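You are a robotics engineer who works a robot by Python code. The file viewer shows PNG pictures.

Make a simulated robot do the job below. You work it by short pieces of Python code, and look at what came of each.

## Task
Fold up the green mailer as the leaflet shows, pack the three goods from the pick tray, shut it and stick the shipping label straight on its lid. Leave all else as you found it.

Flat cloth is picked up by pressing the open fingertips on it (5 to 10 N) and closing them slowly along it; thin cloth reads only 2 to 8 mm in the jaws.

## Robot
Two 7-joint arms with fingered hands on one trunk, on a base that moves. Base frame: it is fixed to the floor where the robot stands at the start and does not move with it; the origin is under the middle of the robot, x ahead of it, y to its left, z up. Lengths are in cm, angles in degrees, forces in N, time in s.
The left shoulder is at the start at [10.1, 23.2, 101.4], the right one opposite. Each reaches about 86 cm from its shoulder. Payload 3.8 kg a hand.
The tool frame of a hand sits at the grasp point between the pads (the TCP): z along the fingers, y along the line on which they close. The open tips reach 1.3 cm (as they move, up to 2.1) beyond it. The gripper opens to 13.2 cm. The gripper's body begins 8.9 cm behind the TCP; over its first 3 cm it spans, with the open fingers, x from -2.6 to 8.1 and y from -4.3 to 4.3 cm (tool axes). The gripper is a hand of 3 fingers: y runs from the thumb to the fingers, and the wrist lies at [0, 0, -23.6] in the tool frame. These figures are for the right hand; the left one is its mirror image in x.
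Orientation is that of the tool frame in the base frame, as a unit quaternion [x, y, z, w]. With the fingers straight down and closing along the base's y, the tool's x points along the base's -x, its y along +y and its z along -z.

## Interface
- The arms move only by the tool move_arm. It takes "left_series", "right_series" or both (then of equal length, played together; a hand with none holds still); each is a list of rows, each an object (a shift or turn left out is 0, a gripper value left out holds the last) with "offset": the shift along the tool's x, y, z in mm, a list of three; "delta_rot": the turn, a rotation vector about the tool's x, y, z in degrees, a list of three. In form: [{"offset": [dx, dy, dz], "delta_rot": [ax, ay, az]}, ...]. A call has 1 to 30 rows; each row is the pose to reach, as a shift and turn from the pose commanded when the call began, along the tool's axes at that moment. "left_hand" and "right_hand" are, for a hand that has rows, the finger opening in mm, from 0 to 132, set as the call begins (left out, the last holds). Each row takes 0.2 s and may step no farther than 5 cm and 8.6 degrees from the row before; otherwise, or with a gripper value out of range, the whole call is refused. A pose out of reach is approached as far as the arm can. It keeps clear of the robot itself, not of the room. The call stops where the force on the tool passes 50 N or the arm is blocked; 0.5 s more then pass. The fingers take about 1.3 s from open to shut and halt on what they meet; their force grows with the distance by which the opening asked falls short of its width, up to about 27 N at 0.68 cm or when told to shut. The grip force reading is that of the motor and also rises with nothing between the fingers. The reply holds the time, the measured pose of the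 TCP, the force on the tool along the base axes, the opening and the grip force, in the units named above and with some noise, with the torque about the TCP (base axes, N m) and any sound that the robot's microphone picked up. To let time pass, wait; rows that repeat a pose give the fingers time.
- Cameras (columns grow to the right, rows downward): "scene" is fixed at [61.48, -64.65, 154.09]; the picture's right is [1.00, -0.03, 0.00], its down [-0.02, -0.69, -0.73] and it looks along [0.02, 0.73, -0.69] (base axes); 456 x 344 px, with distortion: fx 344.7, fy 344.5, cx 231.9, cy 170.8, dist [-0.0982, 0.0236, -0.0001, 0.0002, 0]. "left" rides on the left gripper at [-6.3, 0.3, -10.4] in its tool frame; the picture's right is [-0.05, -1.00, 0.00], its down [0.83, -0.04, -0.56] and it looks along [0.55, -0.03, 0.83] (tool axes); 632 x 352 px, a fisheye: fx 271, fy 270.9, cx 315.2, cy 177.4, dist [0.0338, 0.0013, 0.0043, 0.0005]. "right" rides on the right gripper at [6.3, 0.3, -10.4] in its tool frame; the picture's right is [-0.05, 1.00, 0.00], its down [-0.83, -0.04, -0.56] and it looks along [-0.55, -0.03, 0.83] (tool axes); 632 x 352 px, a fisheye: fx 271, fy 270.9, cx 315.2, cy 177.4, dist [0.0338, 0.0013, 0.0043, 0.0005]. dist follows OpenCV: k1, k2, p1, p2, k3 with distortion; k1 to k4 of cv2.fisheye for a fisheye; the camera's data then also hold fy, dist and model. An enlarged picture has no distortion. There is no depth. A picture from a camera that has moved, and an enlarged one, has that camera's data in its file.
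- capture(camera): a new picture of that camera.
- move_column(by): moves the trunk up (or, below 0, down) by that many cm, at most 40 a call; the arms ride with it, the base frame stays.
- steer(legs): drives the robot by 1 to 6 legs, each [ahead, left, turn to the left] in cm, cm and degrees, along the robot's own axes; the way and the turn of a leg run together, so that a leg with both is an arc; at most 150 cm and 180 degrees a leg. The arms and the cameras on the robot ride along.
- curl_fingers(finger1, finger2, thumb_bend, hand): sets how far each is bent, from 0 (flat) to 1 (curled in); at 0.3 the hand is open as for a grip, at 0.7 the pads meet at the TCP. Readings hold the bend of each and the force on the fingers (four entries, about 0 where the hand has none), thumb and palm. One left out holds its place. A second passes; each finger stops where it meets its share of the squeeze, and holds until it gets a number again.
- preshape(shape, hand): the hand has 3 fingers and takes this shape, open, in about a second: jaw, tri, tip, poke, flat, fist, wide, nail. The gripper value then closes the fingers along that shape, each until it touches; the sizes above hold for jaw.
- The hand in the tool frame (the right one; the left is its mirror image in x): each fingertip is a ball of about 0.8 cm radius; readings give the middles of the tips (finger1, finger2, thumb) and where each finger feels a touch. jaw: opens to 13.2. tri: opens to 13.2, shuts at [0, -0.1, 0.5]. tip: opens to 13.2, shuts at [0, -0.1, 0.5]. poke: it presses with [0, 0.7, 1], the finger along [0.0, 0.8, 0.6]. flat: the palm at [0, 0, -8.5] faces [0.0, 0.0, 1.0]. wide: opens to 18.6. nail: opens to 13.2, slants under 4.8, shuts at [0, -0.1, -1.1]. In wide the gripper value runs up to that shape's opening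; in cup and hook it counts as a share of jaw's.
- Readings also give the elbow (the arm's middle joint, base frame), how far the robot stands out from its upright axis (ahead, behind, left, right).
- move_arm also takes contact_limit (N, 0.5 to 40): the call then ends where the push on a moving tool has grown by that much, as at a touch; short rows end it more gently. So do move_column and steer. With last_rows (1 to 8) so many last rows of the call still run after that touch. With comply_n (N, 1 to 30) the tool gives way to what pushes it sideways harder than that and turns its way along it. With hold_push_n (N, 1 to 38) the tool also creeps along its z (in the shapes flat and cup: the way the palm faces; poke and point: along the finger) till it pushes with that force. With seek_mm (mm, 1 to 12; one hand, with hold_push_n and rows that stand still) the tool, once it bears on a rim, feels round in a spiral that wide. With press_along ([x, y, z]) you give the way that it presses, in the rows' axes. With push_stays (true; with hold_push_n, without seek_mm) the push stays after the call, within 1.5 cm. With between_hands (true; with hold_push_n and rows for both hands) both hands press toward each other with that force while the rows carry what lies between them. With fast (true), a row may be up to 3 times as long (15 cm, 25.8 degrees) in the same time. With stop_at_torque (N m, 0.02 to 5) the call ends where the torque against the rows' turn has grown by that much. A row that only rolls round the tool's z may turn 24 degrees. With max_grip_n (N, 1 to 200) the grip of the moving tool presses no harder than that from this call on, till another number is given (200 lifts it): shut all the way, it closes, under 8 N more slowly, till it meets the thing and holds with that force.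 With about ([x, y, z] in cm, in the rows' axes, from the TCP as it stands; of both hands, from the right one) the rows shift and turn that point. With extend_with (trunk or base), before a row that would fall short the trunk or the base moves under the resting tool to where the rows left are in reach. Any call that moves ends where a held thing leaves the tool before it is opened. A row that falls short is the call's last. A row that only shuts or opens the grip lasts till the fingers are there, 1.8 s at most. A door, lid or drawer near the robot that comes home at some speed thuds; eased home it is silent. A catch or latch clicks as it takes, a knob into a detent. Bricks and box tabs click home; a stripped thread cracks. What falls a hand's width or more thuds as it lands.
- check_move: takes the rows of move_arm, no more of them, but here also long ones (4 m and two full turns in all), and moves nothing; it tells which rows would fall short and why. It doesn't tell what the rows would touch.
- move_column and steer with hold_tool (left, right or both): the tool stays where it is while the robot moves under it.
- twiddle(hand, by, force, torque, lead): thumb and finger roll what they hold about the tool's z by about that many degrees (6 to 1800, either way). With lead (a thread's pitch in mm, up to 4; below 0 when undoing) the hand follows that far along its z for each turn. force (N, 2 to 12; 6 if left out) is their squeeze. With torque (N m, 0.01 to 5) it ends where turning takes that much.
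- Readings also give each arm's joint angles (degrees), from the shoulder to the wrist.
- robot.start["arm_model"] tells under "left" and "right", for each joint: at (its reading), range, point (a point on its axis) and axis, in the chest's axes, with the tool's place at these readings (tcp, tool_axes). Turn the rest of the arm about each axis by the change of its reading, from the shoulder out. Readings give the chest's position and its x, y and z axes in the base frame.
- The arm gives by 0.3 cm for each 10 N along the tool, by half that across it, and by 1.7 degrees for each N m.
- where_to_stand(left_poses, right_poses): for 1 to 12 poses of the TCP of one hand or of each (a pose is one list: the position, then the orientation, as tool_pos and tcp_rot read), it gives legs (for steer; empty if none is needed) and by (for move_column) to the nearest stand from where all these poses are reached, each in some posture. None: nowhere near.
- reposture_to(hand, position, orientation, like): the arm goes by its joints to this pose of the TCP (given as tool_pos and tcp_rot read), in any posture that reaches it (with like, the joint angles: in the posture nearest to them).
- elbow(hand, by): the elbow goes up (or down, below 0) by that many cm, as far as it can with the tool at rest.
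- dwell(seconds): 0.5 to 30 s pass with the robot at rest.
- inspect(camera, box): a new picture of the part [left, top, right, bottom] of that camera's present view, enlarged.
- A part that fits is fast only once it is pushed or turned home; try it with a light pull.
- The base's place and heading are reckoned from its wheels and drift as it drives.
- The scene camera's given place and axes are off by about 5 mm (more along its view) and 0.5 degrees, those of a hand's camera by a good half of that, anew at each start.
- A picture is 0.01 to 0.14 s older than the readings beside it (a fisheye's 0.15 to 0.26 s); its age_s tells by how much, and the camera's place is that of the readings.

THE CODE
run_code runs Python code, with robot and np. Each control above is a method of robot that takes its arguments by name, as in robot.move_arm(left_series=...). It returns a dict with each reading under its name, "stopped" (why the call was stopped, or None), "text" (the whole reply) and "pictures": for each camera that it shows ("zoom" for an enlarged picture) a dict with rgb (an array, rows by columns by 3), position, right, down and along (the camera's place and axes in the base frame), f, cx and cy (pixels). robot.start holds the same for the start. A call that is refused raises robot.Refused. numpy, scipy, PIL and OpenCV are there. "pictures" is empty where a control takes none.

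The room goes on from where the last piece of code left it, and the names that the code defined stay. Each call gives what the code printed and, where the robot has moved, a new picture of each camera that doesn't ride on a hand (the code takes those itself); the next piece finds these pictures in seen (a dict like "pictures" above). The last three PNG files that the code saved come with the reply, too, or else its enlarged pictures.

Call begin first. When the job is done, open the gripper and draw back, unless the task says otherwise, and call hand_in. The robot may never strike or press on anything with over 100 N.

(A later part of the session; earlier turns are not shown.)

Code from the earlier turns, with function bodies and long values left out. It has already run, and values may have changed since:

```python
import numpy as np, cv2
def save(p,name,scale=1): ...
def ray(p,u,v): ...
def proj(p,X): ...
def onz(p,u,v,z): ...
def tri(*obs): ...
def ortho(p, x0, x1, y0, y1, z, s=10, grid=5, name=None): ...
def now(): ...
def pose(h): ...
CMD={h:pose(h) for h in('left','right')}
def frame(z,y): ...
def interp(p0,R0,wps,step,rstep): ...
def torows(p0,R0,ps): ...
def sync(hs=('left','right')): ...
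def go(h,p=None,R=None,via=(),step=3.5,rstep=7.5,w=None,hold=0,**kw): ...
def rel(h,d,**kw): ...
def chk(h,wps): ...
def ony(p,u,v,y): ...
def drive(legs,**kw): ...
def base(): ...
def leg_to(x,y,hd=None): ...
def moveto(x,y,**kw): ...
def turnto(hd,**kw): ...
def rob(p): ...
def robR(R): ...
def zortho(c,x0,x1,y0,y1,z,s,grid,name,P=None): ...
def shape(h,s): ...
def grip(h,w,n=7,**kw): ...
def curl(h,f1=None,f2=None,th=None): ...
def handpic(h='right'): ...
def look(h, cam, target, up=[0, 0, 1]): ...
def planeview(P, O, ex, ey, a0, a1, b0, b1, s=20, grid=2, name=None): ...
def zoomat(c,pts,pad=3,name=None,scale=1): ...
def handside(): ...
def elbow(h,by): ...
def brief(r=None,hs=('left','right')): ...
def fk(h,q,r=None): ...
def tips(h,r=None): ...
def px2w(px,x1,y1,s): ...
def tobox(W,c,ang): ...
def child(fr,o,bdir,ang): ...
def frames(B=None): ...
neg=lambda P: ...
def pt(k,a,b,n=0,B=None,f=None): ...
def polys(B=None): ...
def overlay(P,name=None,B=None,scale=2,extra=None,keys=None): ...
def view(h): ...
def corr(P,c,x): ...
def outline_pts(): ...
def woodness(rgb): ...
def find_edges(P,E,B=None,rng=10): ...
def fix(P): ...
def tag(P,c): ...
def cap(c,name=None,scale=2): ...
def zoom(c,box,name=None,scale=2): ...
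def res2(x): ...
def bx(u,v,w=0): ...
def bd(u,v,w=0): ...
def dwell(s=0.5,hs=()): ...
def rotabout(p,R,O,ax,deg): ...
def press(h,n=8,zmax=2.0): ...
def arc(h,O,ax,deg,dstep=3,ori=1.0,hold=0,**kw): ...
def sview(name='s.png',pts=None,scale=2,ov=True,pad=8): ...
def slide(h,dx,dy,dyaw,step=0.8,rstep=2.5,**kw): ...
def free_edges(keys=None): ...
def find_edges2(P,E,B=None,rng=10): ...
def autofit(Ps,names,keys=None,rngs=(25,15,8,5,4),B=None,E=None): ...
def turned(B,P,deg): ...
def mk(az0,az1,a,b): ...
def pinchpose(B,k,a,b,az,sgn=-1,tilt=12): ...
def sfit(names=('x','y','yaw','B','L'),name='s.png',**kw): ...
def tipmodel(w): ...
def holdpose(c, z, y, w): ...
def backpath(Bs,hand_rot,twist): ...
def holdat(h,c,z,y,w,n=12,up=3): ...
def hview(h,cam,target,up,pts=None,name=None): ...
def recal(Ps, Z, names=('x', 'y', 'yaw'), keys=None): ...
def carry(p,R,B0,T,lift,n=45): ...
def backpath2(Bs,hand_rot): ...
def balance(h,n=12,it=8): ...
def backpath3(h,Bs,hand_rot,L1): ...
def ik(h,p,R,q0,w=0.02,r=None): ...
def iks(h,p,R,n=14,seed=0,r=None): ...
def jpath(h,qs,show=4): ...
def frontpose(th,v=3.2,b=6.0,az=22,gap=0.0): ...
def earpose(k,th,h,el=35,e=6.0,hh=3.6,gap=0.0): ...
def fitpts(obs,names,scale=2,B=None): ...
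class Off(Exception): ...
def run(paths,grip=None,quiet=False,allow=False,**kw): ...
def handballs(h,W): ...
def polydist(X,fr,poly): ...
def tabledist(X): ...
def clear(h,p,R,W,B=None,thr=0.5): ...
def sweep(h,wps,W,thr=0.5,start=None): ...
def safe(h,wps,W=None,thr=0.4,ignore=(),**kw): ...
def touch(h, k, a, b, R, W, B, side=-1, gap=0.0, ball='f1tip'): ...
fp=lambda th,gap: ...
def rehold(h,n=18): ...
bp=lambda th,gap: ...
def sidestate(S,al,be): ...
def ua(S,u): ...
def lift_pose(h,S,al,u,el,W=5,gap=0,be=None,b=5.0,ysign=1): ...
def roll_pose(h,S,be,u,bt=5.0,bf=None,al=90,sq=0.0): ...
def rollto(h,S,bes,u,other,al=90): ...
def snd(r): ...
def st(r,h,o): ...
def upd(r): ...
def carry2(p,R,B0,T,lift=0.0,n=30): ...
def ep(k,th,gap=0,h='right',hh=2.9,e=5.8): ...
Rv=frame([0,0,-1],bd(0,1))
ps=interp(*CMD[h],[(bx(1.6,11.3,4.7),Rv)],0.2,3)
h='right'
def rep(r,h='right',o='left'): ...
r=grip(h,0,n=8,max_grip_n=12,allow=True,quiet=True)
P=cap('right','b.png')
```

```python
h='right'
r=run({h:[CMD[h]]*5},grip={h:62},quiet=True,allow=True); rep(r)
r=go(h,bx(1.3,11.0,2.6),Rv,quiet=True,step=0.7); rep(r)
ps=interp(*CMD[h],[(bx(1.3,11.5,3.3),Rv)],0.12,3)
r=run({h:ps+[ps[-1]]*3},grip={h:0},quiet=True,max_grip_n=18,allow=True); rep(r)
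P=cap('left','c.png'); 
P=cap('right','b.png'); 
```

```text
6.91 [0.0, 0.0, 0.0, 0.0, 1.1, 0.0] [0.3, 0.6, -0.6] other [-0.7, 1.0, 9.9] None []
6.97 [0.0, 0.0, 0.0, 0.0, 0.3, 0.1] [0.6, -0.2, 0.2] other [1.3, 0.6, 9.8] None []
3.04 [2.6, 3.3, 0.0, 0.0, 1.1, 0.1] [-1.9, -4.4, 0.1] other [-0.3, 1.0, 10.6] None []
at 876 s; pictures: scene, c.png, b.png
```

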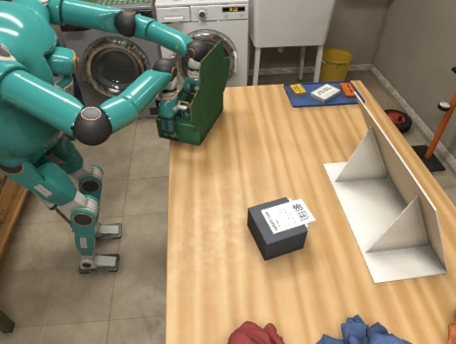

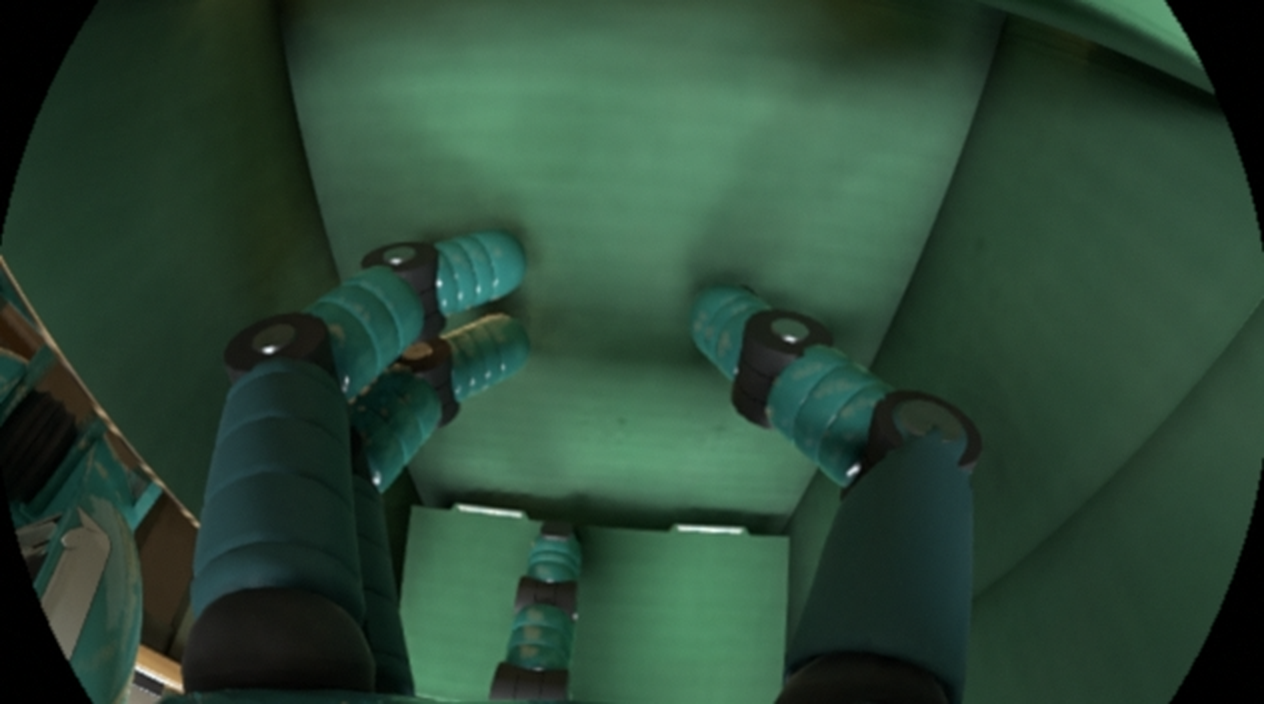

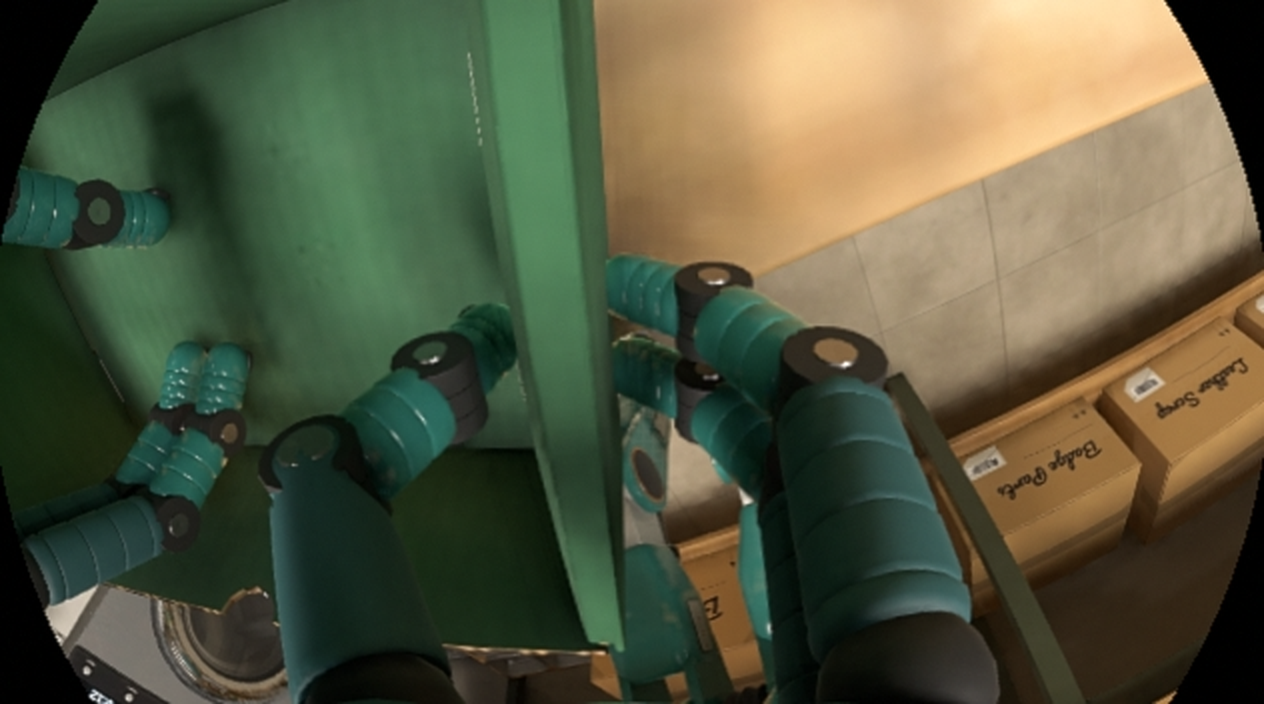

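```python
r=now(); rep(r); print(r['text'][:3000])
```

```text
3.04 [2.6, 3.3, 0.0, 0.0, 1.1, 0.1] [-1.9, -4.4, 0.1] other [-0.3, 1.0, 10.6] None []
t: 875.6
left_tool_pos: [51.09, 42.95, 81.76]
left_tcp_rot: [-0.554, 0.828, -0.03, -0.079]
left_force: [-0.3, 1.0, 10.6]
left_mean force: [0.8, 1.09, 10.25]
left_ft_torque: [0.02, -0.14, 0.03]
left_width: 4.0
left_grip_force: 0.8
left_shape: jaw
left_bend: [0.59, 0.58, 0.58]
left_finger forces: [3.7, 0.1, 0.0, 0.0, 7.1, 0.1]
left_fingertips: [[-1.22, 2.76, 0.53], [1.12, 2.68, 0.58], [-0.04, -2.7, 0.38]]
left_touch: [[-1.61, 2.62, 1.32], -, [-0.49, -2.99, 1.38]]
left_joint angles: [95.1, 12.0, -70.8, 37.5, -90.3, 81.7, 16.2]
left_elbow: [28.97, 63.0, 109.63]
right_tool_pos: [44.16, 30.25, 83.2]
right_tcp_rot: [0.981, -0.196, 0.0, 0.001]
right_force: [-1.9, -4.4, 0.1]
right_mean force: [-0.22, -0.45, 0.58]
right_ft_torque: [0.0, -0.03, 0.0]
right_width: 3.04
right_grip_force: 17.7
right_shape: jaw
right_bend: [0.71, 0.71, 0.52]
right_finger forces: [2.6, 3.3, 0.0, 0.0, 1.1, 0.1]
right_fingertips: [[1.22, 0.69, 0.4], [-1.19, 0.72, 0.51], [-0.03, -3.91, 0.39]]
right_touch: [[1.16, 0.13, 0.41], [-1.13, 0.05, 0.47], [-0.04, -3.21, 0.73]]
right_joint angles: [72.7, 50.2, -56.0, 97.9, -106.6, 92.8, -3.8]
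right_elbow: [28.41, 4.87, 106.15]
right joints allow a turn about the tool's z of: [180.0, -170.0]
trunk travel left (down, up): [-44.8, 3.4]
robot x, y, heading: [-6.11, 42.95, 4.7]
stands out: [64.9, 28.0, 31.0, 47.9]
chest position: [-4.93, 43.1, 115.32]
chest axes: [[0.9602, 0.0759, -0.2687], [-0.0788, 0.9969, 0.0001], [0.2678, 0.0211, 0.9632]]
stops so far: 1
at 876 s; pictures: none, as the robot has not moved
```

```python
r=grip(h,0,n=8,max_grip_n=18,allow=True,quiet=True); rep(r); print(r['right_fingertips'], r['right_grip_force'])
P=cap('left','c.png'); 
P=cap('right','b.png'); 
```

```text
2.0 [9.0, 8.8, 0.1, 0.1, 10.4, 0.0] [-3.3, -6.7, -0.5] other [2.0, 2.3, 10.4] None []
[[1.25, 0.09, 0.45], [-1.17, 0.05, 0.52], [0.05, -3.37, 0.3]] 17.9
at 878 s; pictures: scene, c.png, b.png
```

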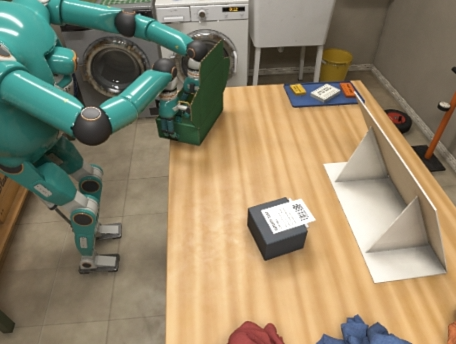

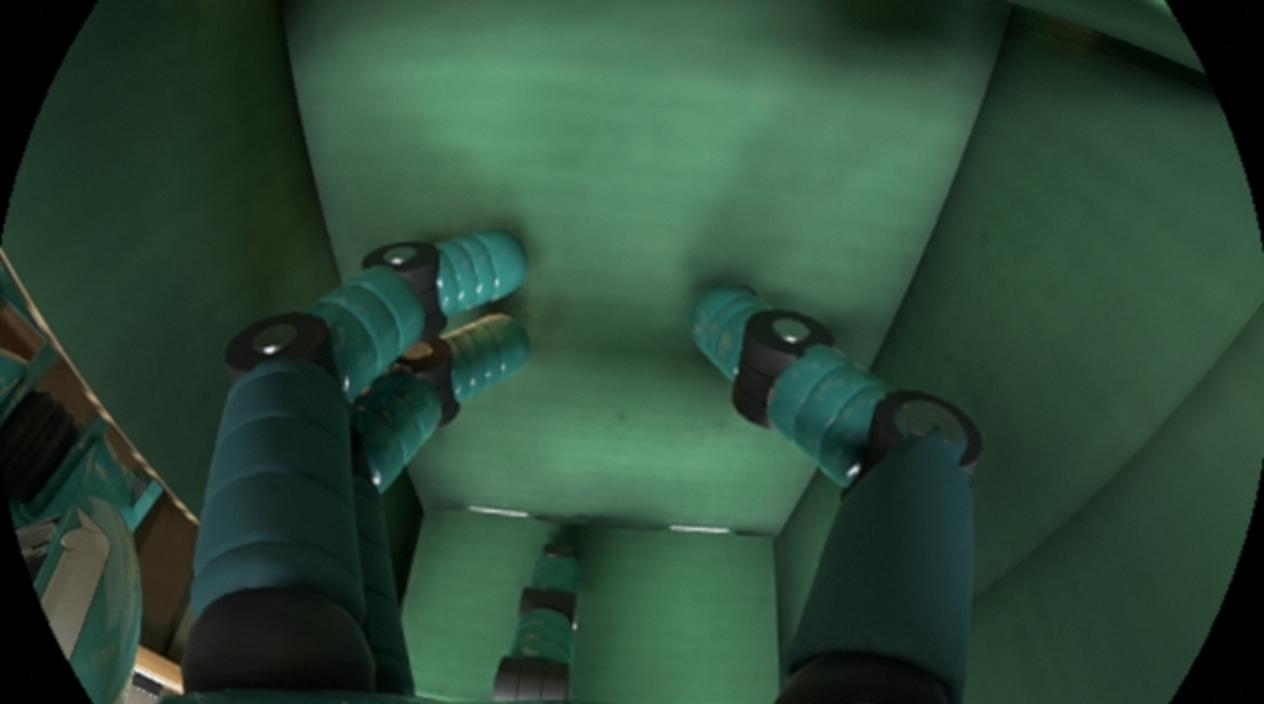

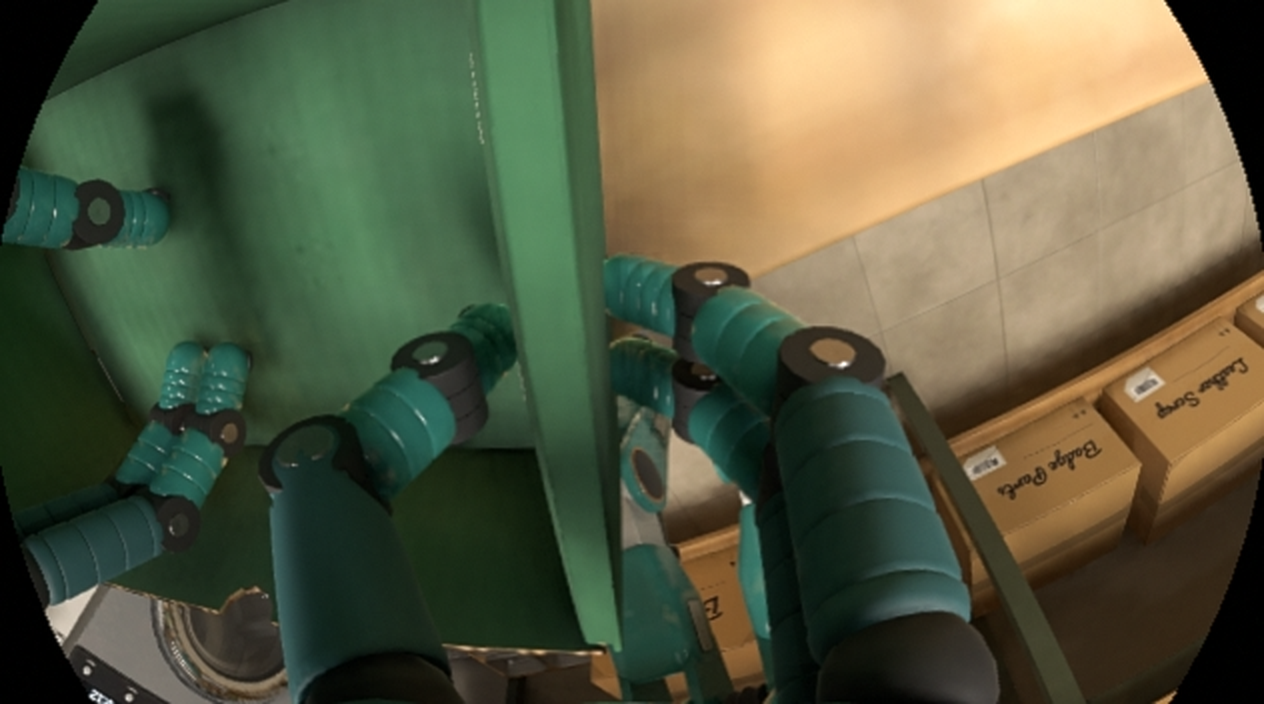

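```python
h='right'
p,R=CMD[h]; c=p+R.apply([0,-0.6,0.45])
ax=np.cross([0,0,1],bd(0,1))  # turns +z toward +v
ax=np.array(ax)
out=[]
for s in np.linspace(0,1,9)[1:]:
    q,Q=rotabout(p,R,c,ax,10*s); out.append((q+bd(0,0.35*min(1,2*s)),Q))
print(out[-1][0], out[-1][1].apply([0,0,1]), (out[-1][0]+out[-1][1].apply([0,-3.37,0.3]))-(p+R.apply([0,-3.37,0.3])))
r=run({h:out+[out[-1]]*3},grip={h:0},quiet=True,max_grip_n=18,allow=True); rep(r); print(r['right_fingertips'])
P=cap('left','c.png'); 
P=cap('right','b.png'); 
```

```text
[44.1  29.92 83.29] [ 0.07  0.16 -0.98] [-0.16 -0.39  0.48]
2.02 [7.1, 8.3, 0.1, 0.1, 10.1, 0.0] [-1.8, -4.5, 0.0] other [1.4, 2.9, 11.0] None []
[[1.19, -0.1, 0.25], [-1.18, -0.15, 0.47], [-0.02, -3.44, 0.38]]
at 880 s; pictures: scene, c.png, b.png
```

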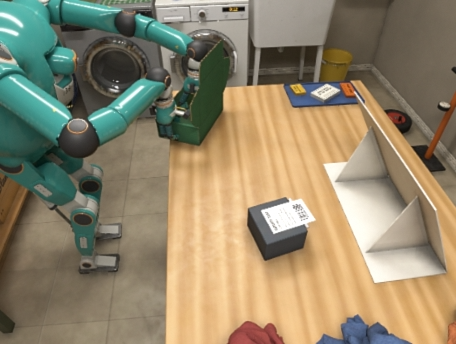

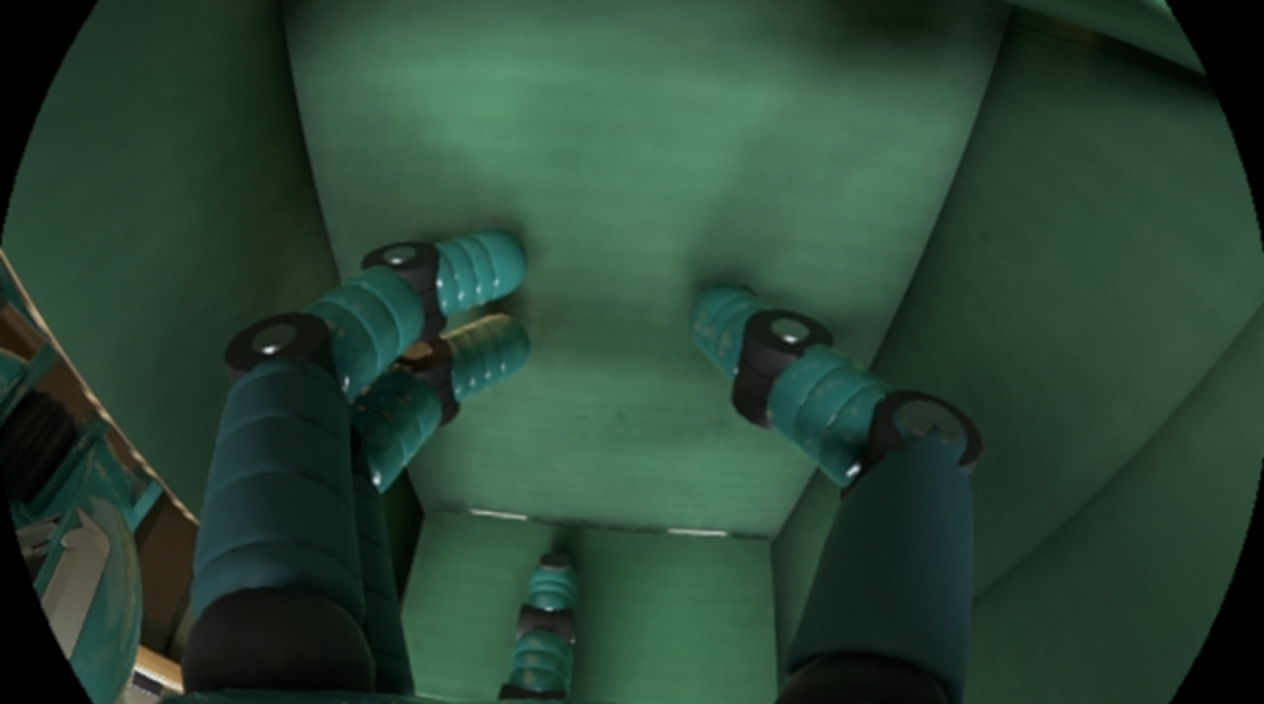

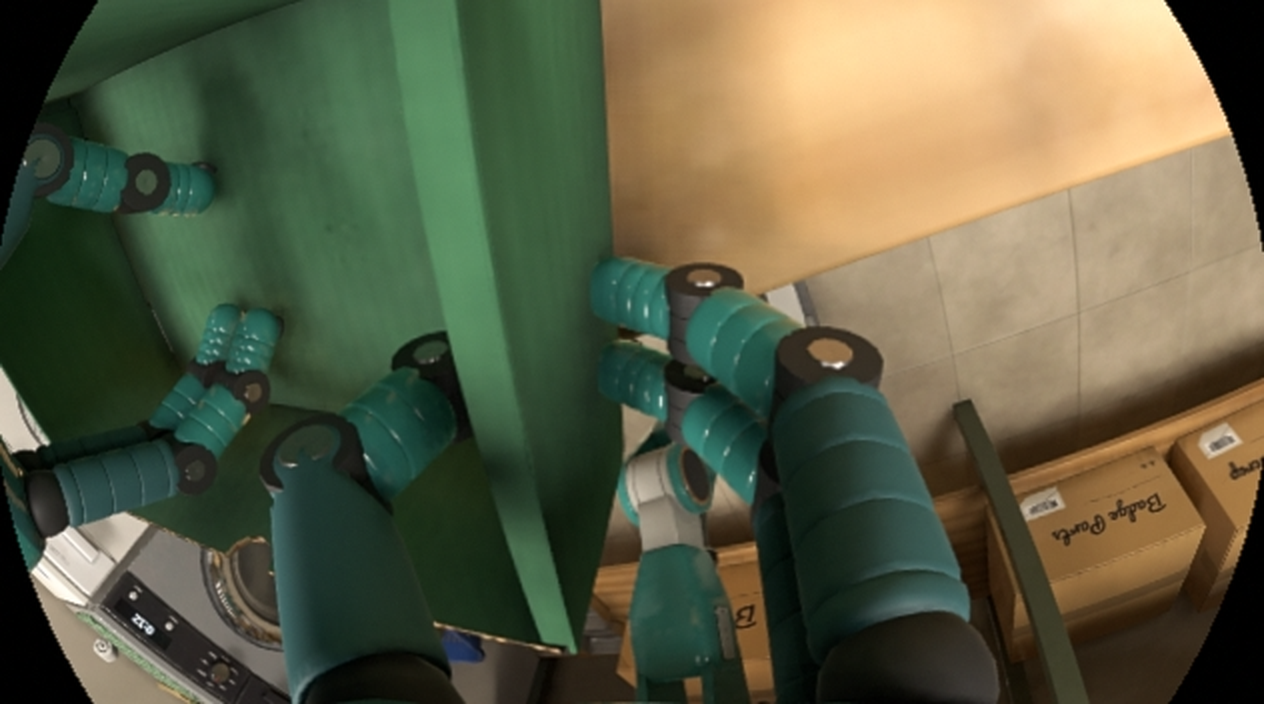

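```python
Z=zoom('left',[195,225,405,345],'a.png')
Z=zoom('scene',[145,95,205,150],'b.png')
Z=zoom('right',[220,230,380,350],'c.png')
```

```text
at 880 s; pictures: a.png, b.png, c.png
```

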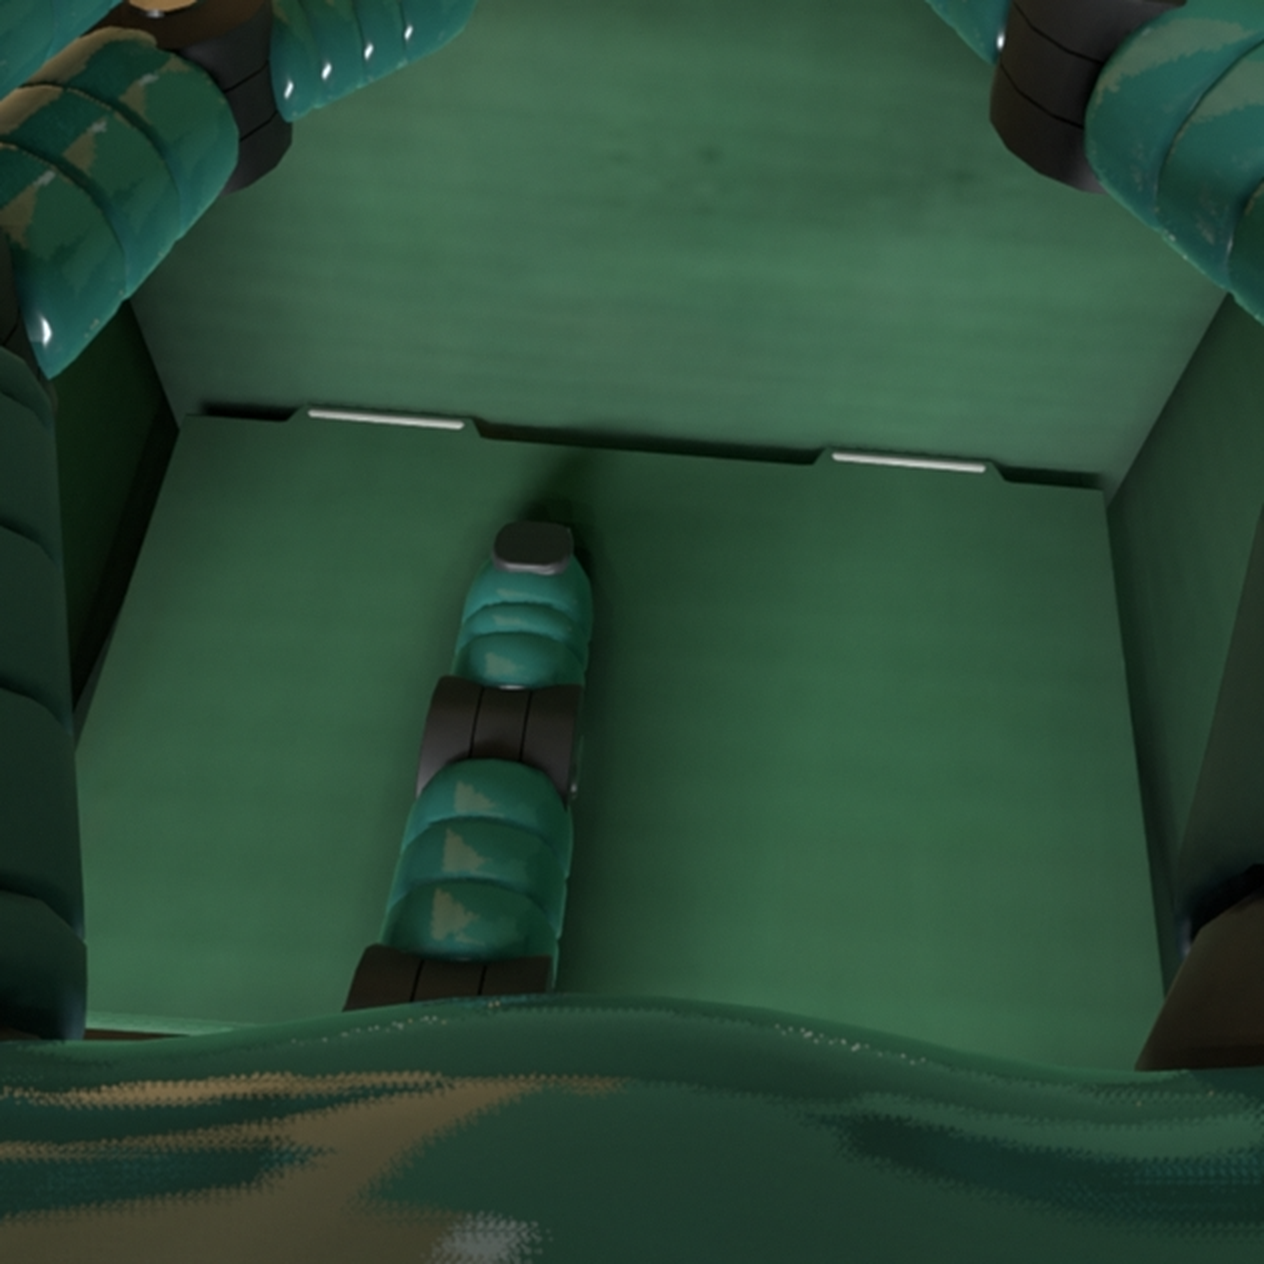

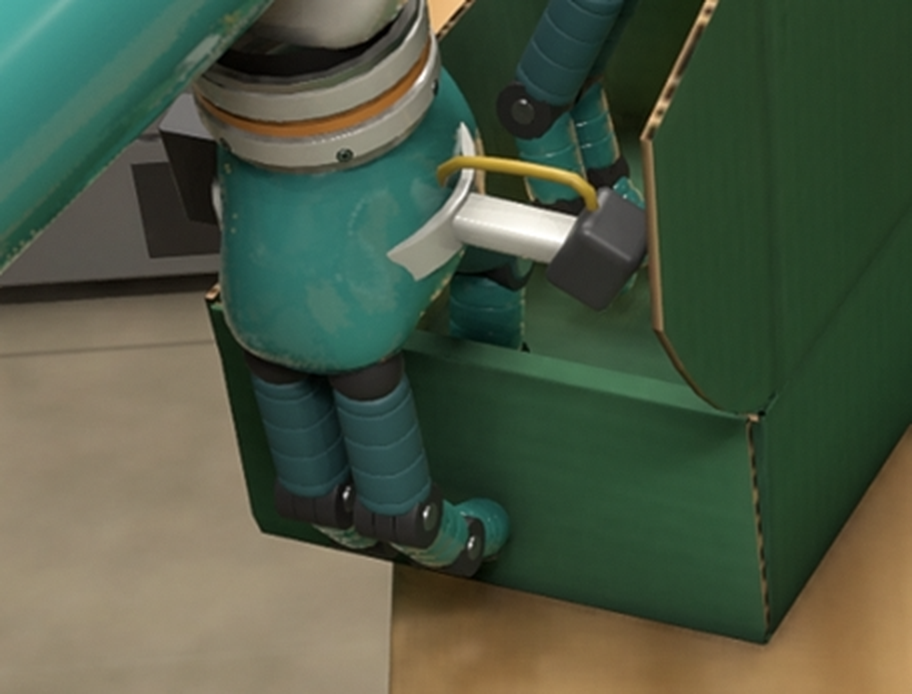

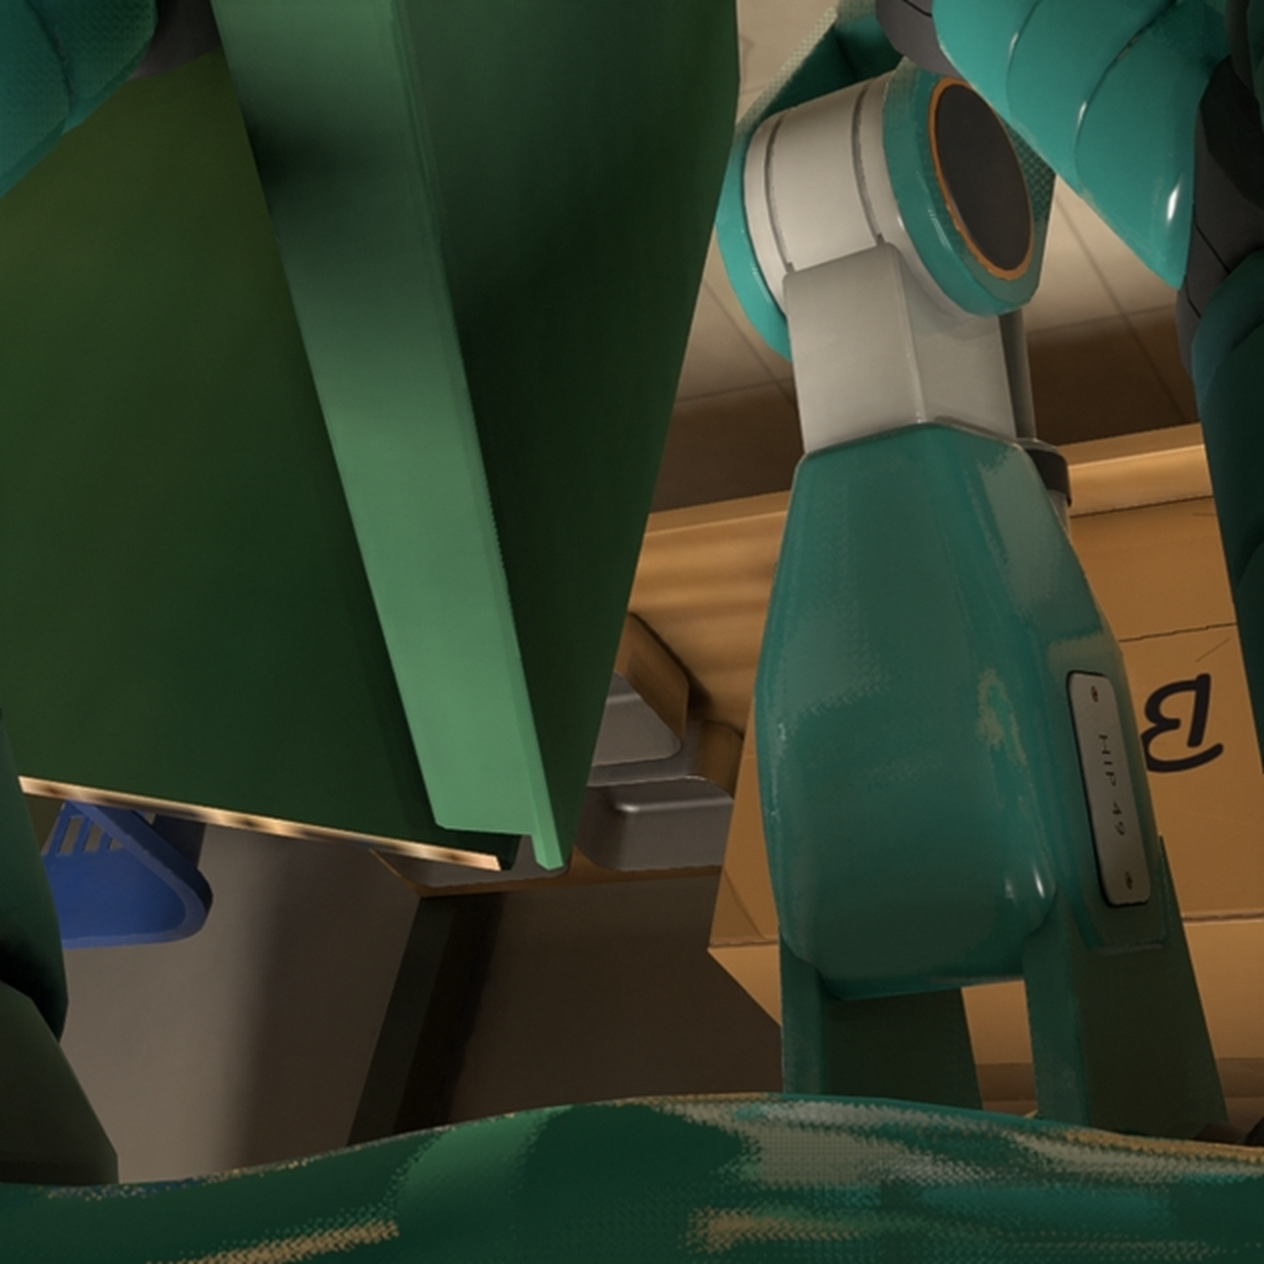

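```python
h='right'
for k in range(4):
    p,R=CMD[h]
    ps=interp(p,R,[(p+bd(0,0.25)+[0,0,0.08],R)],0.12,3)
    r=run({h:ps+[ps[-1]]*2},grip={h:0},quiet=True,max_grip_n=22,allow=True); rep(r); print(r['right_fingertips'])
    if r['right_width']<0.9 or r['stopped'] or np.dot(r['right_force'],bd(0,1))<-5: break
P=cap('left','c.png'); 
P=cap('right','b.png'); 
```

```text
1.51 [9.7, 7.8, 0.1, 0.0, 14.4, 0.1] [-2.3, -2.4, 0.0] other [1.4, 3.8, 10.0] None []
[[1.15, -0.17, 0.45], [-1.16, -0.26, 0.42], [0.04, -3.08, 0.39]]
1.3 [7.4, 6.3, 0.0, 0.0, 14.3, 0.0] [0.2, 0.6, -0.5] other [-0.1, 2.1, 14.3] None []
[[1.17, -0.53, 0.28], [-1.2, -0.51, 0.31], [0.08, -2.81, 0.29]]
1.24 [7.3, 6.4, 0.0, 0.1, 16.6, 0.0] [1.6, 2.5, -0.8] other [-0.1, 1.0, 14.4] None []
[[1.17, -0.53, 0.28], [-1.16, -0.6, 0.31], [-0.03, -2.7, 0.3]]
1.22 [6.3, 5.7, 0.0, 0.0, 17.0, 0.0] [2.6, 4.9, -6.6] other [-1.4, -0.7, 14.9] None []
[[1.17, -0.53, 0.28], [-1.16, -0.6, 0.31], [-0.03, -2.7, 0.3]]
at 885 s; pictures: scene, c.png, b.png
```

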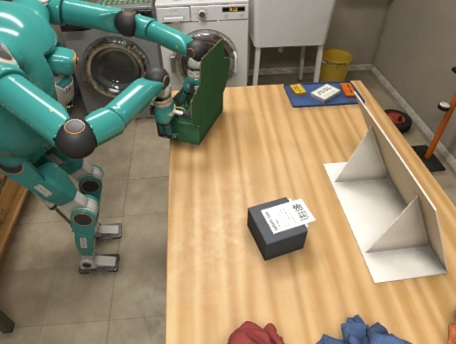

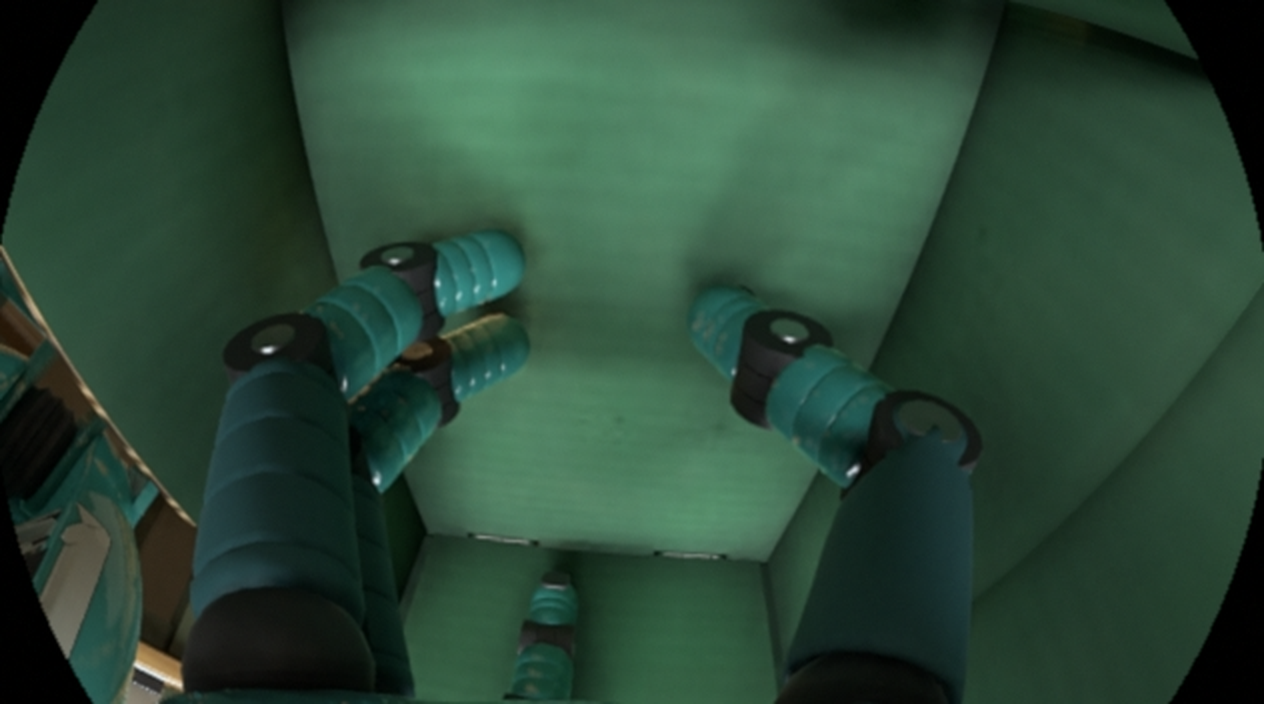

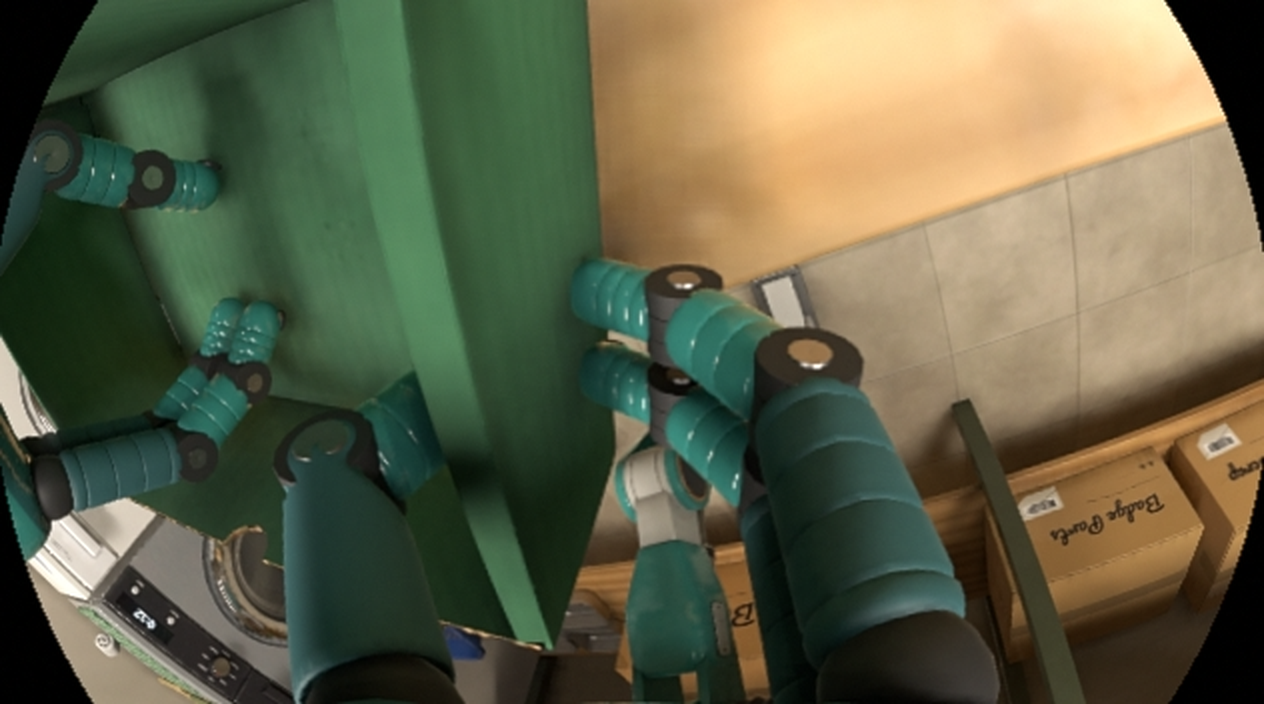

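```python
h='right'
p,R=CMD[h]; c=p+R.apply([0,-1.6,0.3])
out=[]
for s in np.linspace(0,1,9)[1:]:
    q,Q=rotabout(p,R,c,ax,-10*s); out.append((q+bd(0,-0.3*s)+[0,0,-0.3*s],Q))
r=run({h:out+[out[-1]]*3},quiet=True,allow=True); rep(r); print(r['right_fingertips'])
print([l for l in r['text'].split('\n') if not l.startswith(('left_','right_'))])
Z=zoom('left',[195,225,405,345],'a.png')
P=cap('right','b.png'); 
```

```text
1.24 [8.0, 6.4, 0.1, 0.0, 13.6, 0.1] [-0.7, -0.3, -5.1] other [-0.2, -0.2, 13.1] None []
[[1.21, -0.45, 0.45], [-1.21, -0.5, 0.35], [0.02, -2.58, 0.2]]
['t: 887.7', "right joints allow a turn about the tool's z of: [180.0, -170.0]", 'trunk travel left (down, up): [-44.8, 3.4]', 'robot x, y, heading: [-6.11, 42.95, 4.7]', 'stands out: [64.9, 28.0, 31.0, 48.8]', 'chest position: [-4.92, 43.1, 115.32]', 'chest axes: [[0.9602, 0.076, -0.2686], [-0.0789, 0.9969, 0.0001], [0.2678, 0.0211, 0.9632]]', 'stops so far: 1']
at 888 s; pictures: scene, a.png, b.png
```

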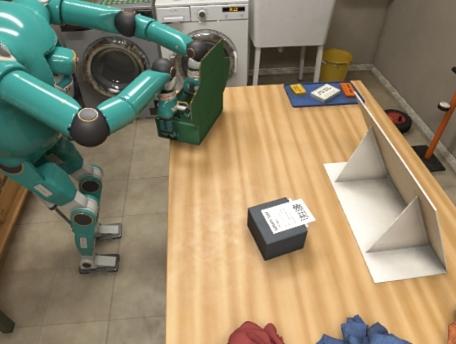

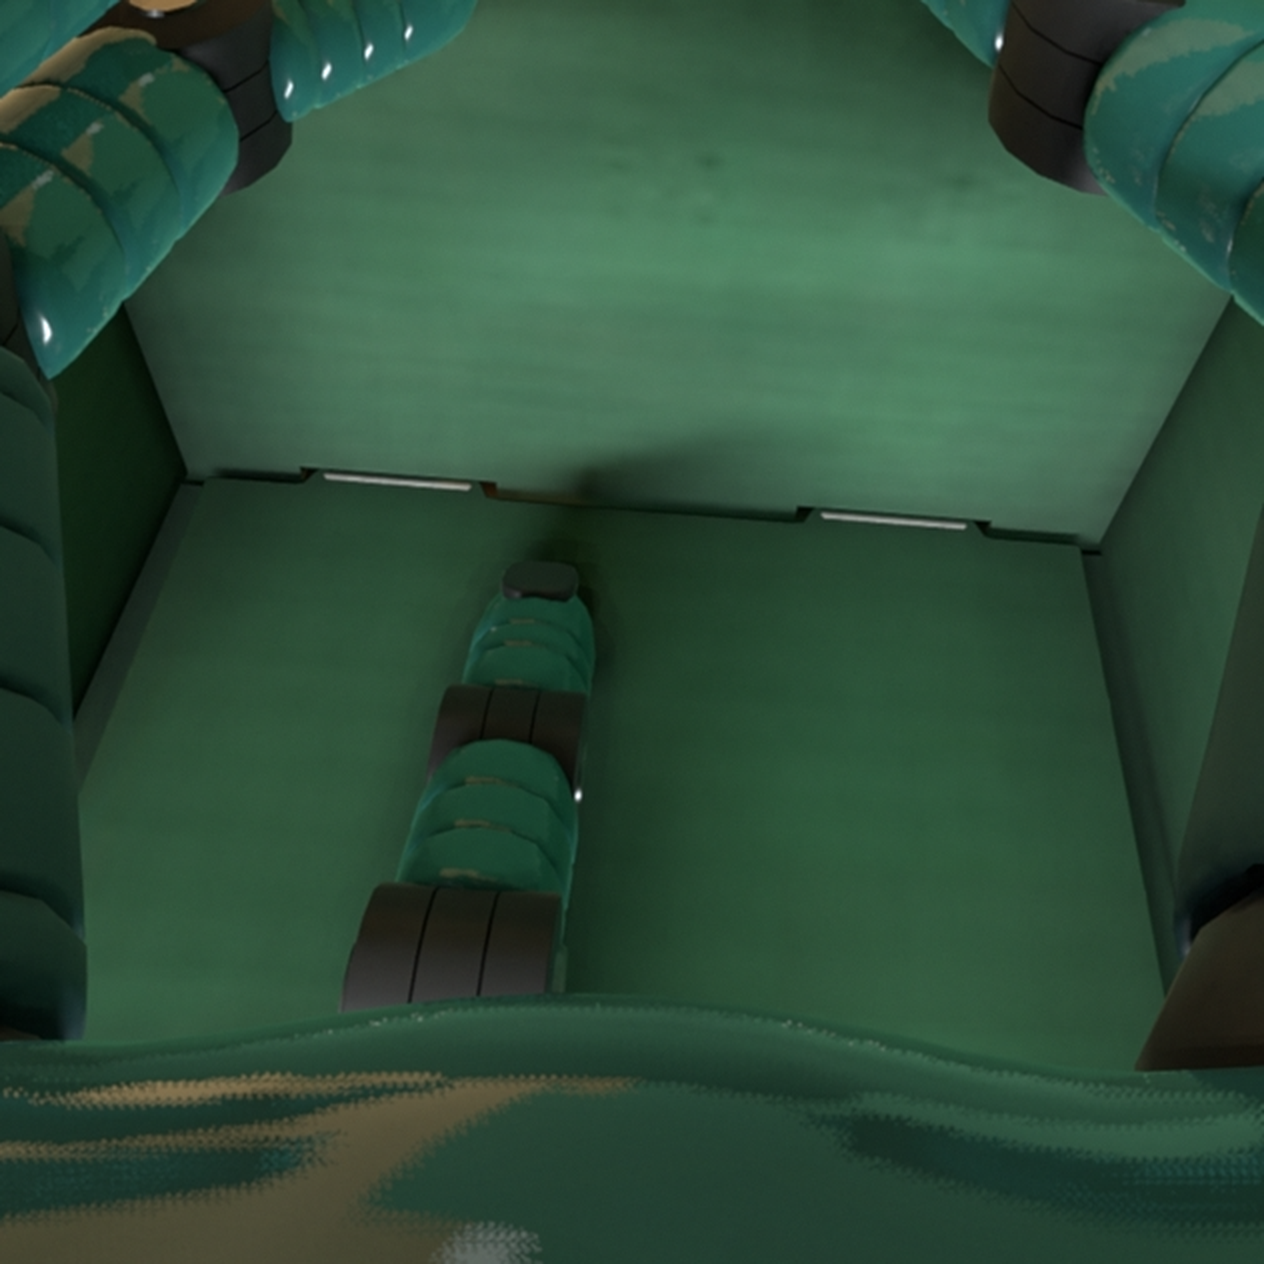

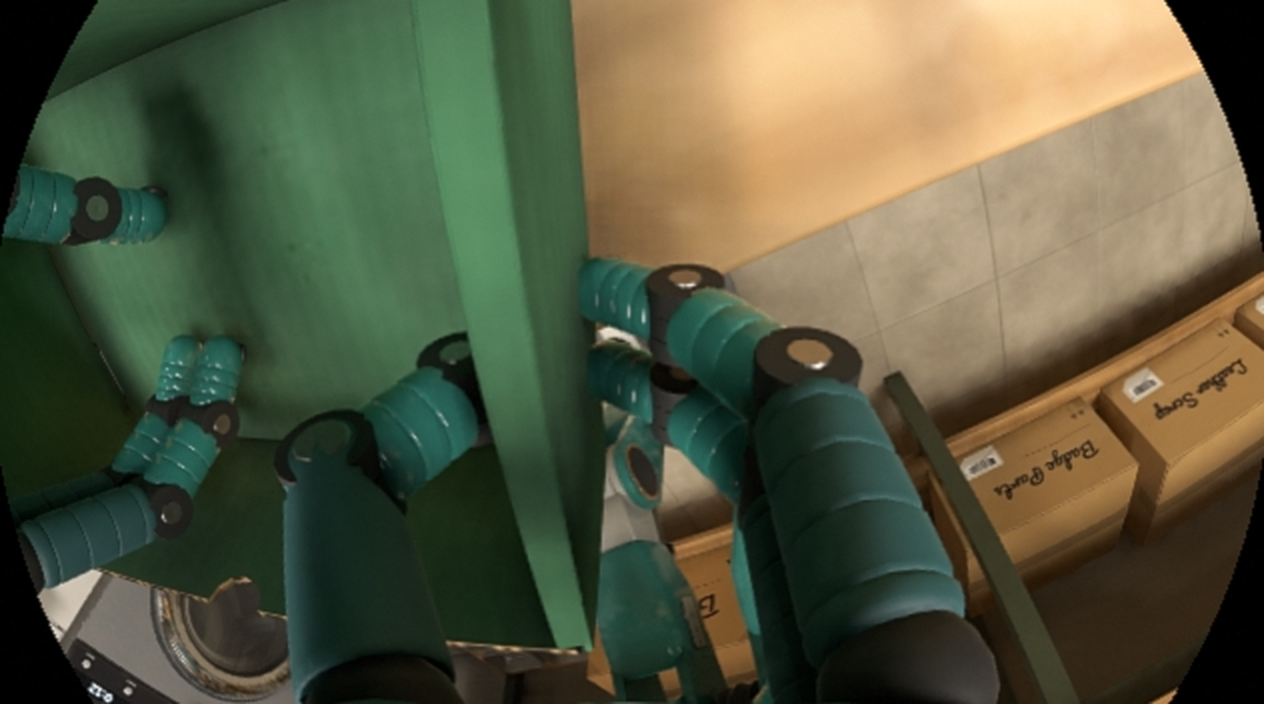

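```python
h='right'
for k in range(4):
    p,R=CMD[h]; c=p+R.apply([0,-1.2,0.3])
    q,Q=rotabout(p,R,c,ax,-1.5)
    ps=interp(p,R,[(q+[0,0,-0.15],Q)],0.1,3)
    r=run({h:ps+[ps[-1]]*2},quiet=True,allow=True); rep(r); print(r['right_fingertips'])
    if r['stopped'] or r['right_force'][2]>6 or 'heard' in r['text']: break
Z=zoom('left',[195,225,405,345],'a.png')
```

```text
1.25 [7.6, 6.0, 0.1, 0.0, 14.3, 0.0] [0.4, 0.4, -4.2] other [-0.5, -0.6, 11.1] None []
[[1.21, -0.45, 0.45], [-1.21, -0.5, 0.35], [0.02, -2.58, 0.2]]
1.25 [8.2, 6.5, 0.1, 0.1, 13.9, 0.0] [-1.0, -0.9, -3.9] other [0.2, -0.3, 10.7] None []
[[1.25, -0.41, 0.46], [-1.24, -0.45, 0.44], [0.03, -2.52, 0.19]]
1.2 [8.5, 6.4, 0.0, 0.0, 14.0, 0.1] [-0.4, -1.2, -1.0] other [0.2, -1.6, 10.3] None []
[[1.25, -0.41, 0.46], [-1.24, -0.45, 0.44], [0.03, -2.52, 0.19]]
1.2 [8.9, 7.1, 0.0, 0.0, 14.2, 0.1] [0.5, -1.8, 2.3] other [0.9, -0.1, 11.2] None []
[[1.25, -0.41, 0.46], [-1.24, -0.45, 0.44], [0.03, -2.52, 0.19]]
at 891 s; pictures: scene, a.png
```

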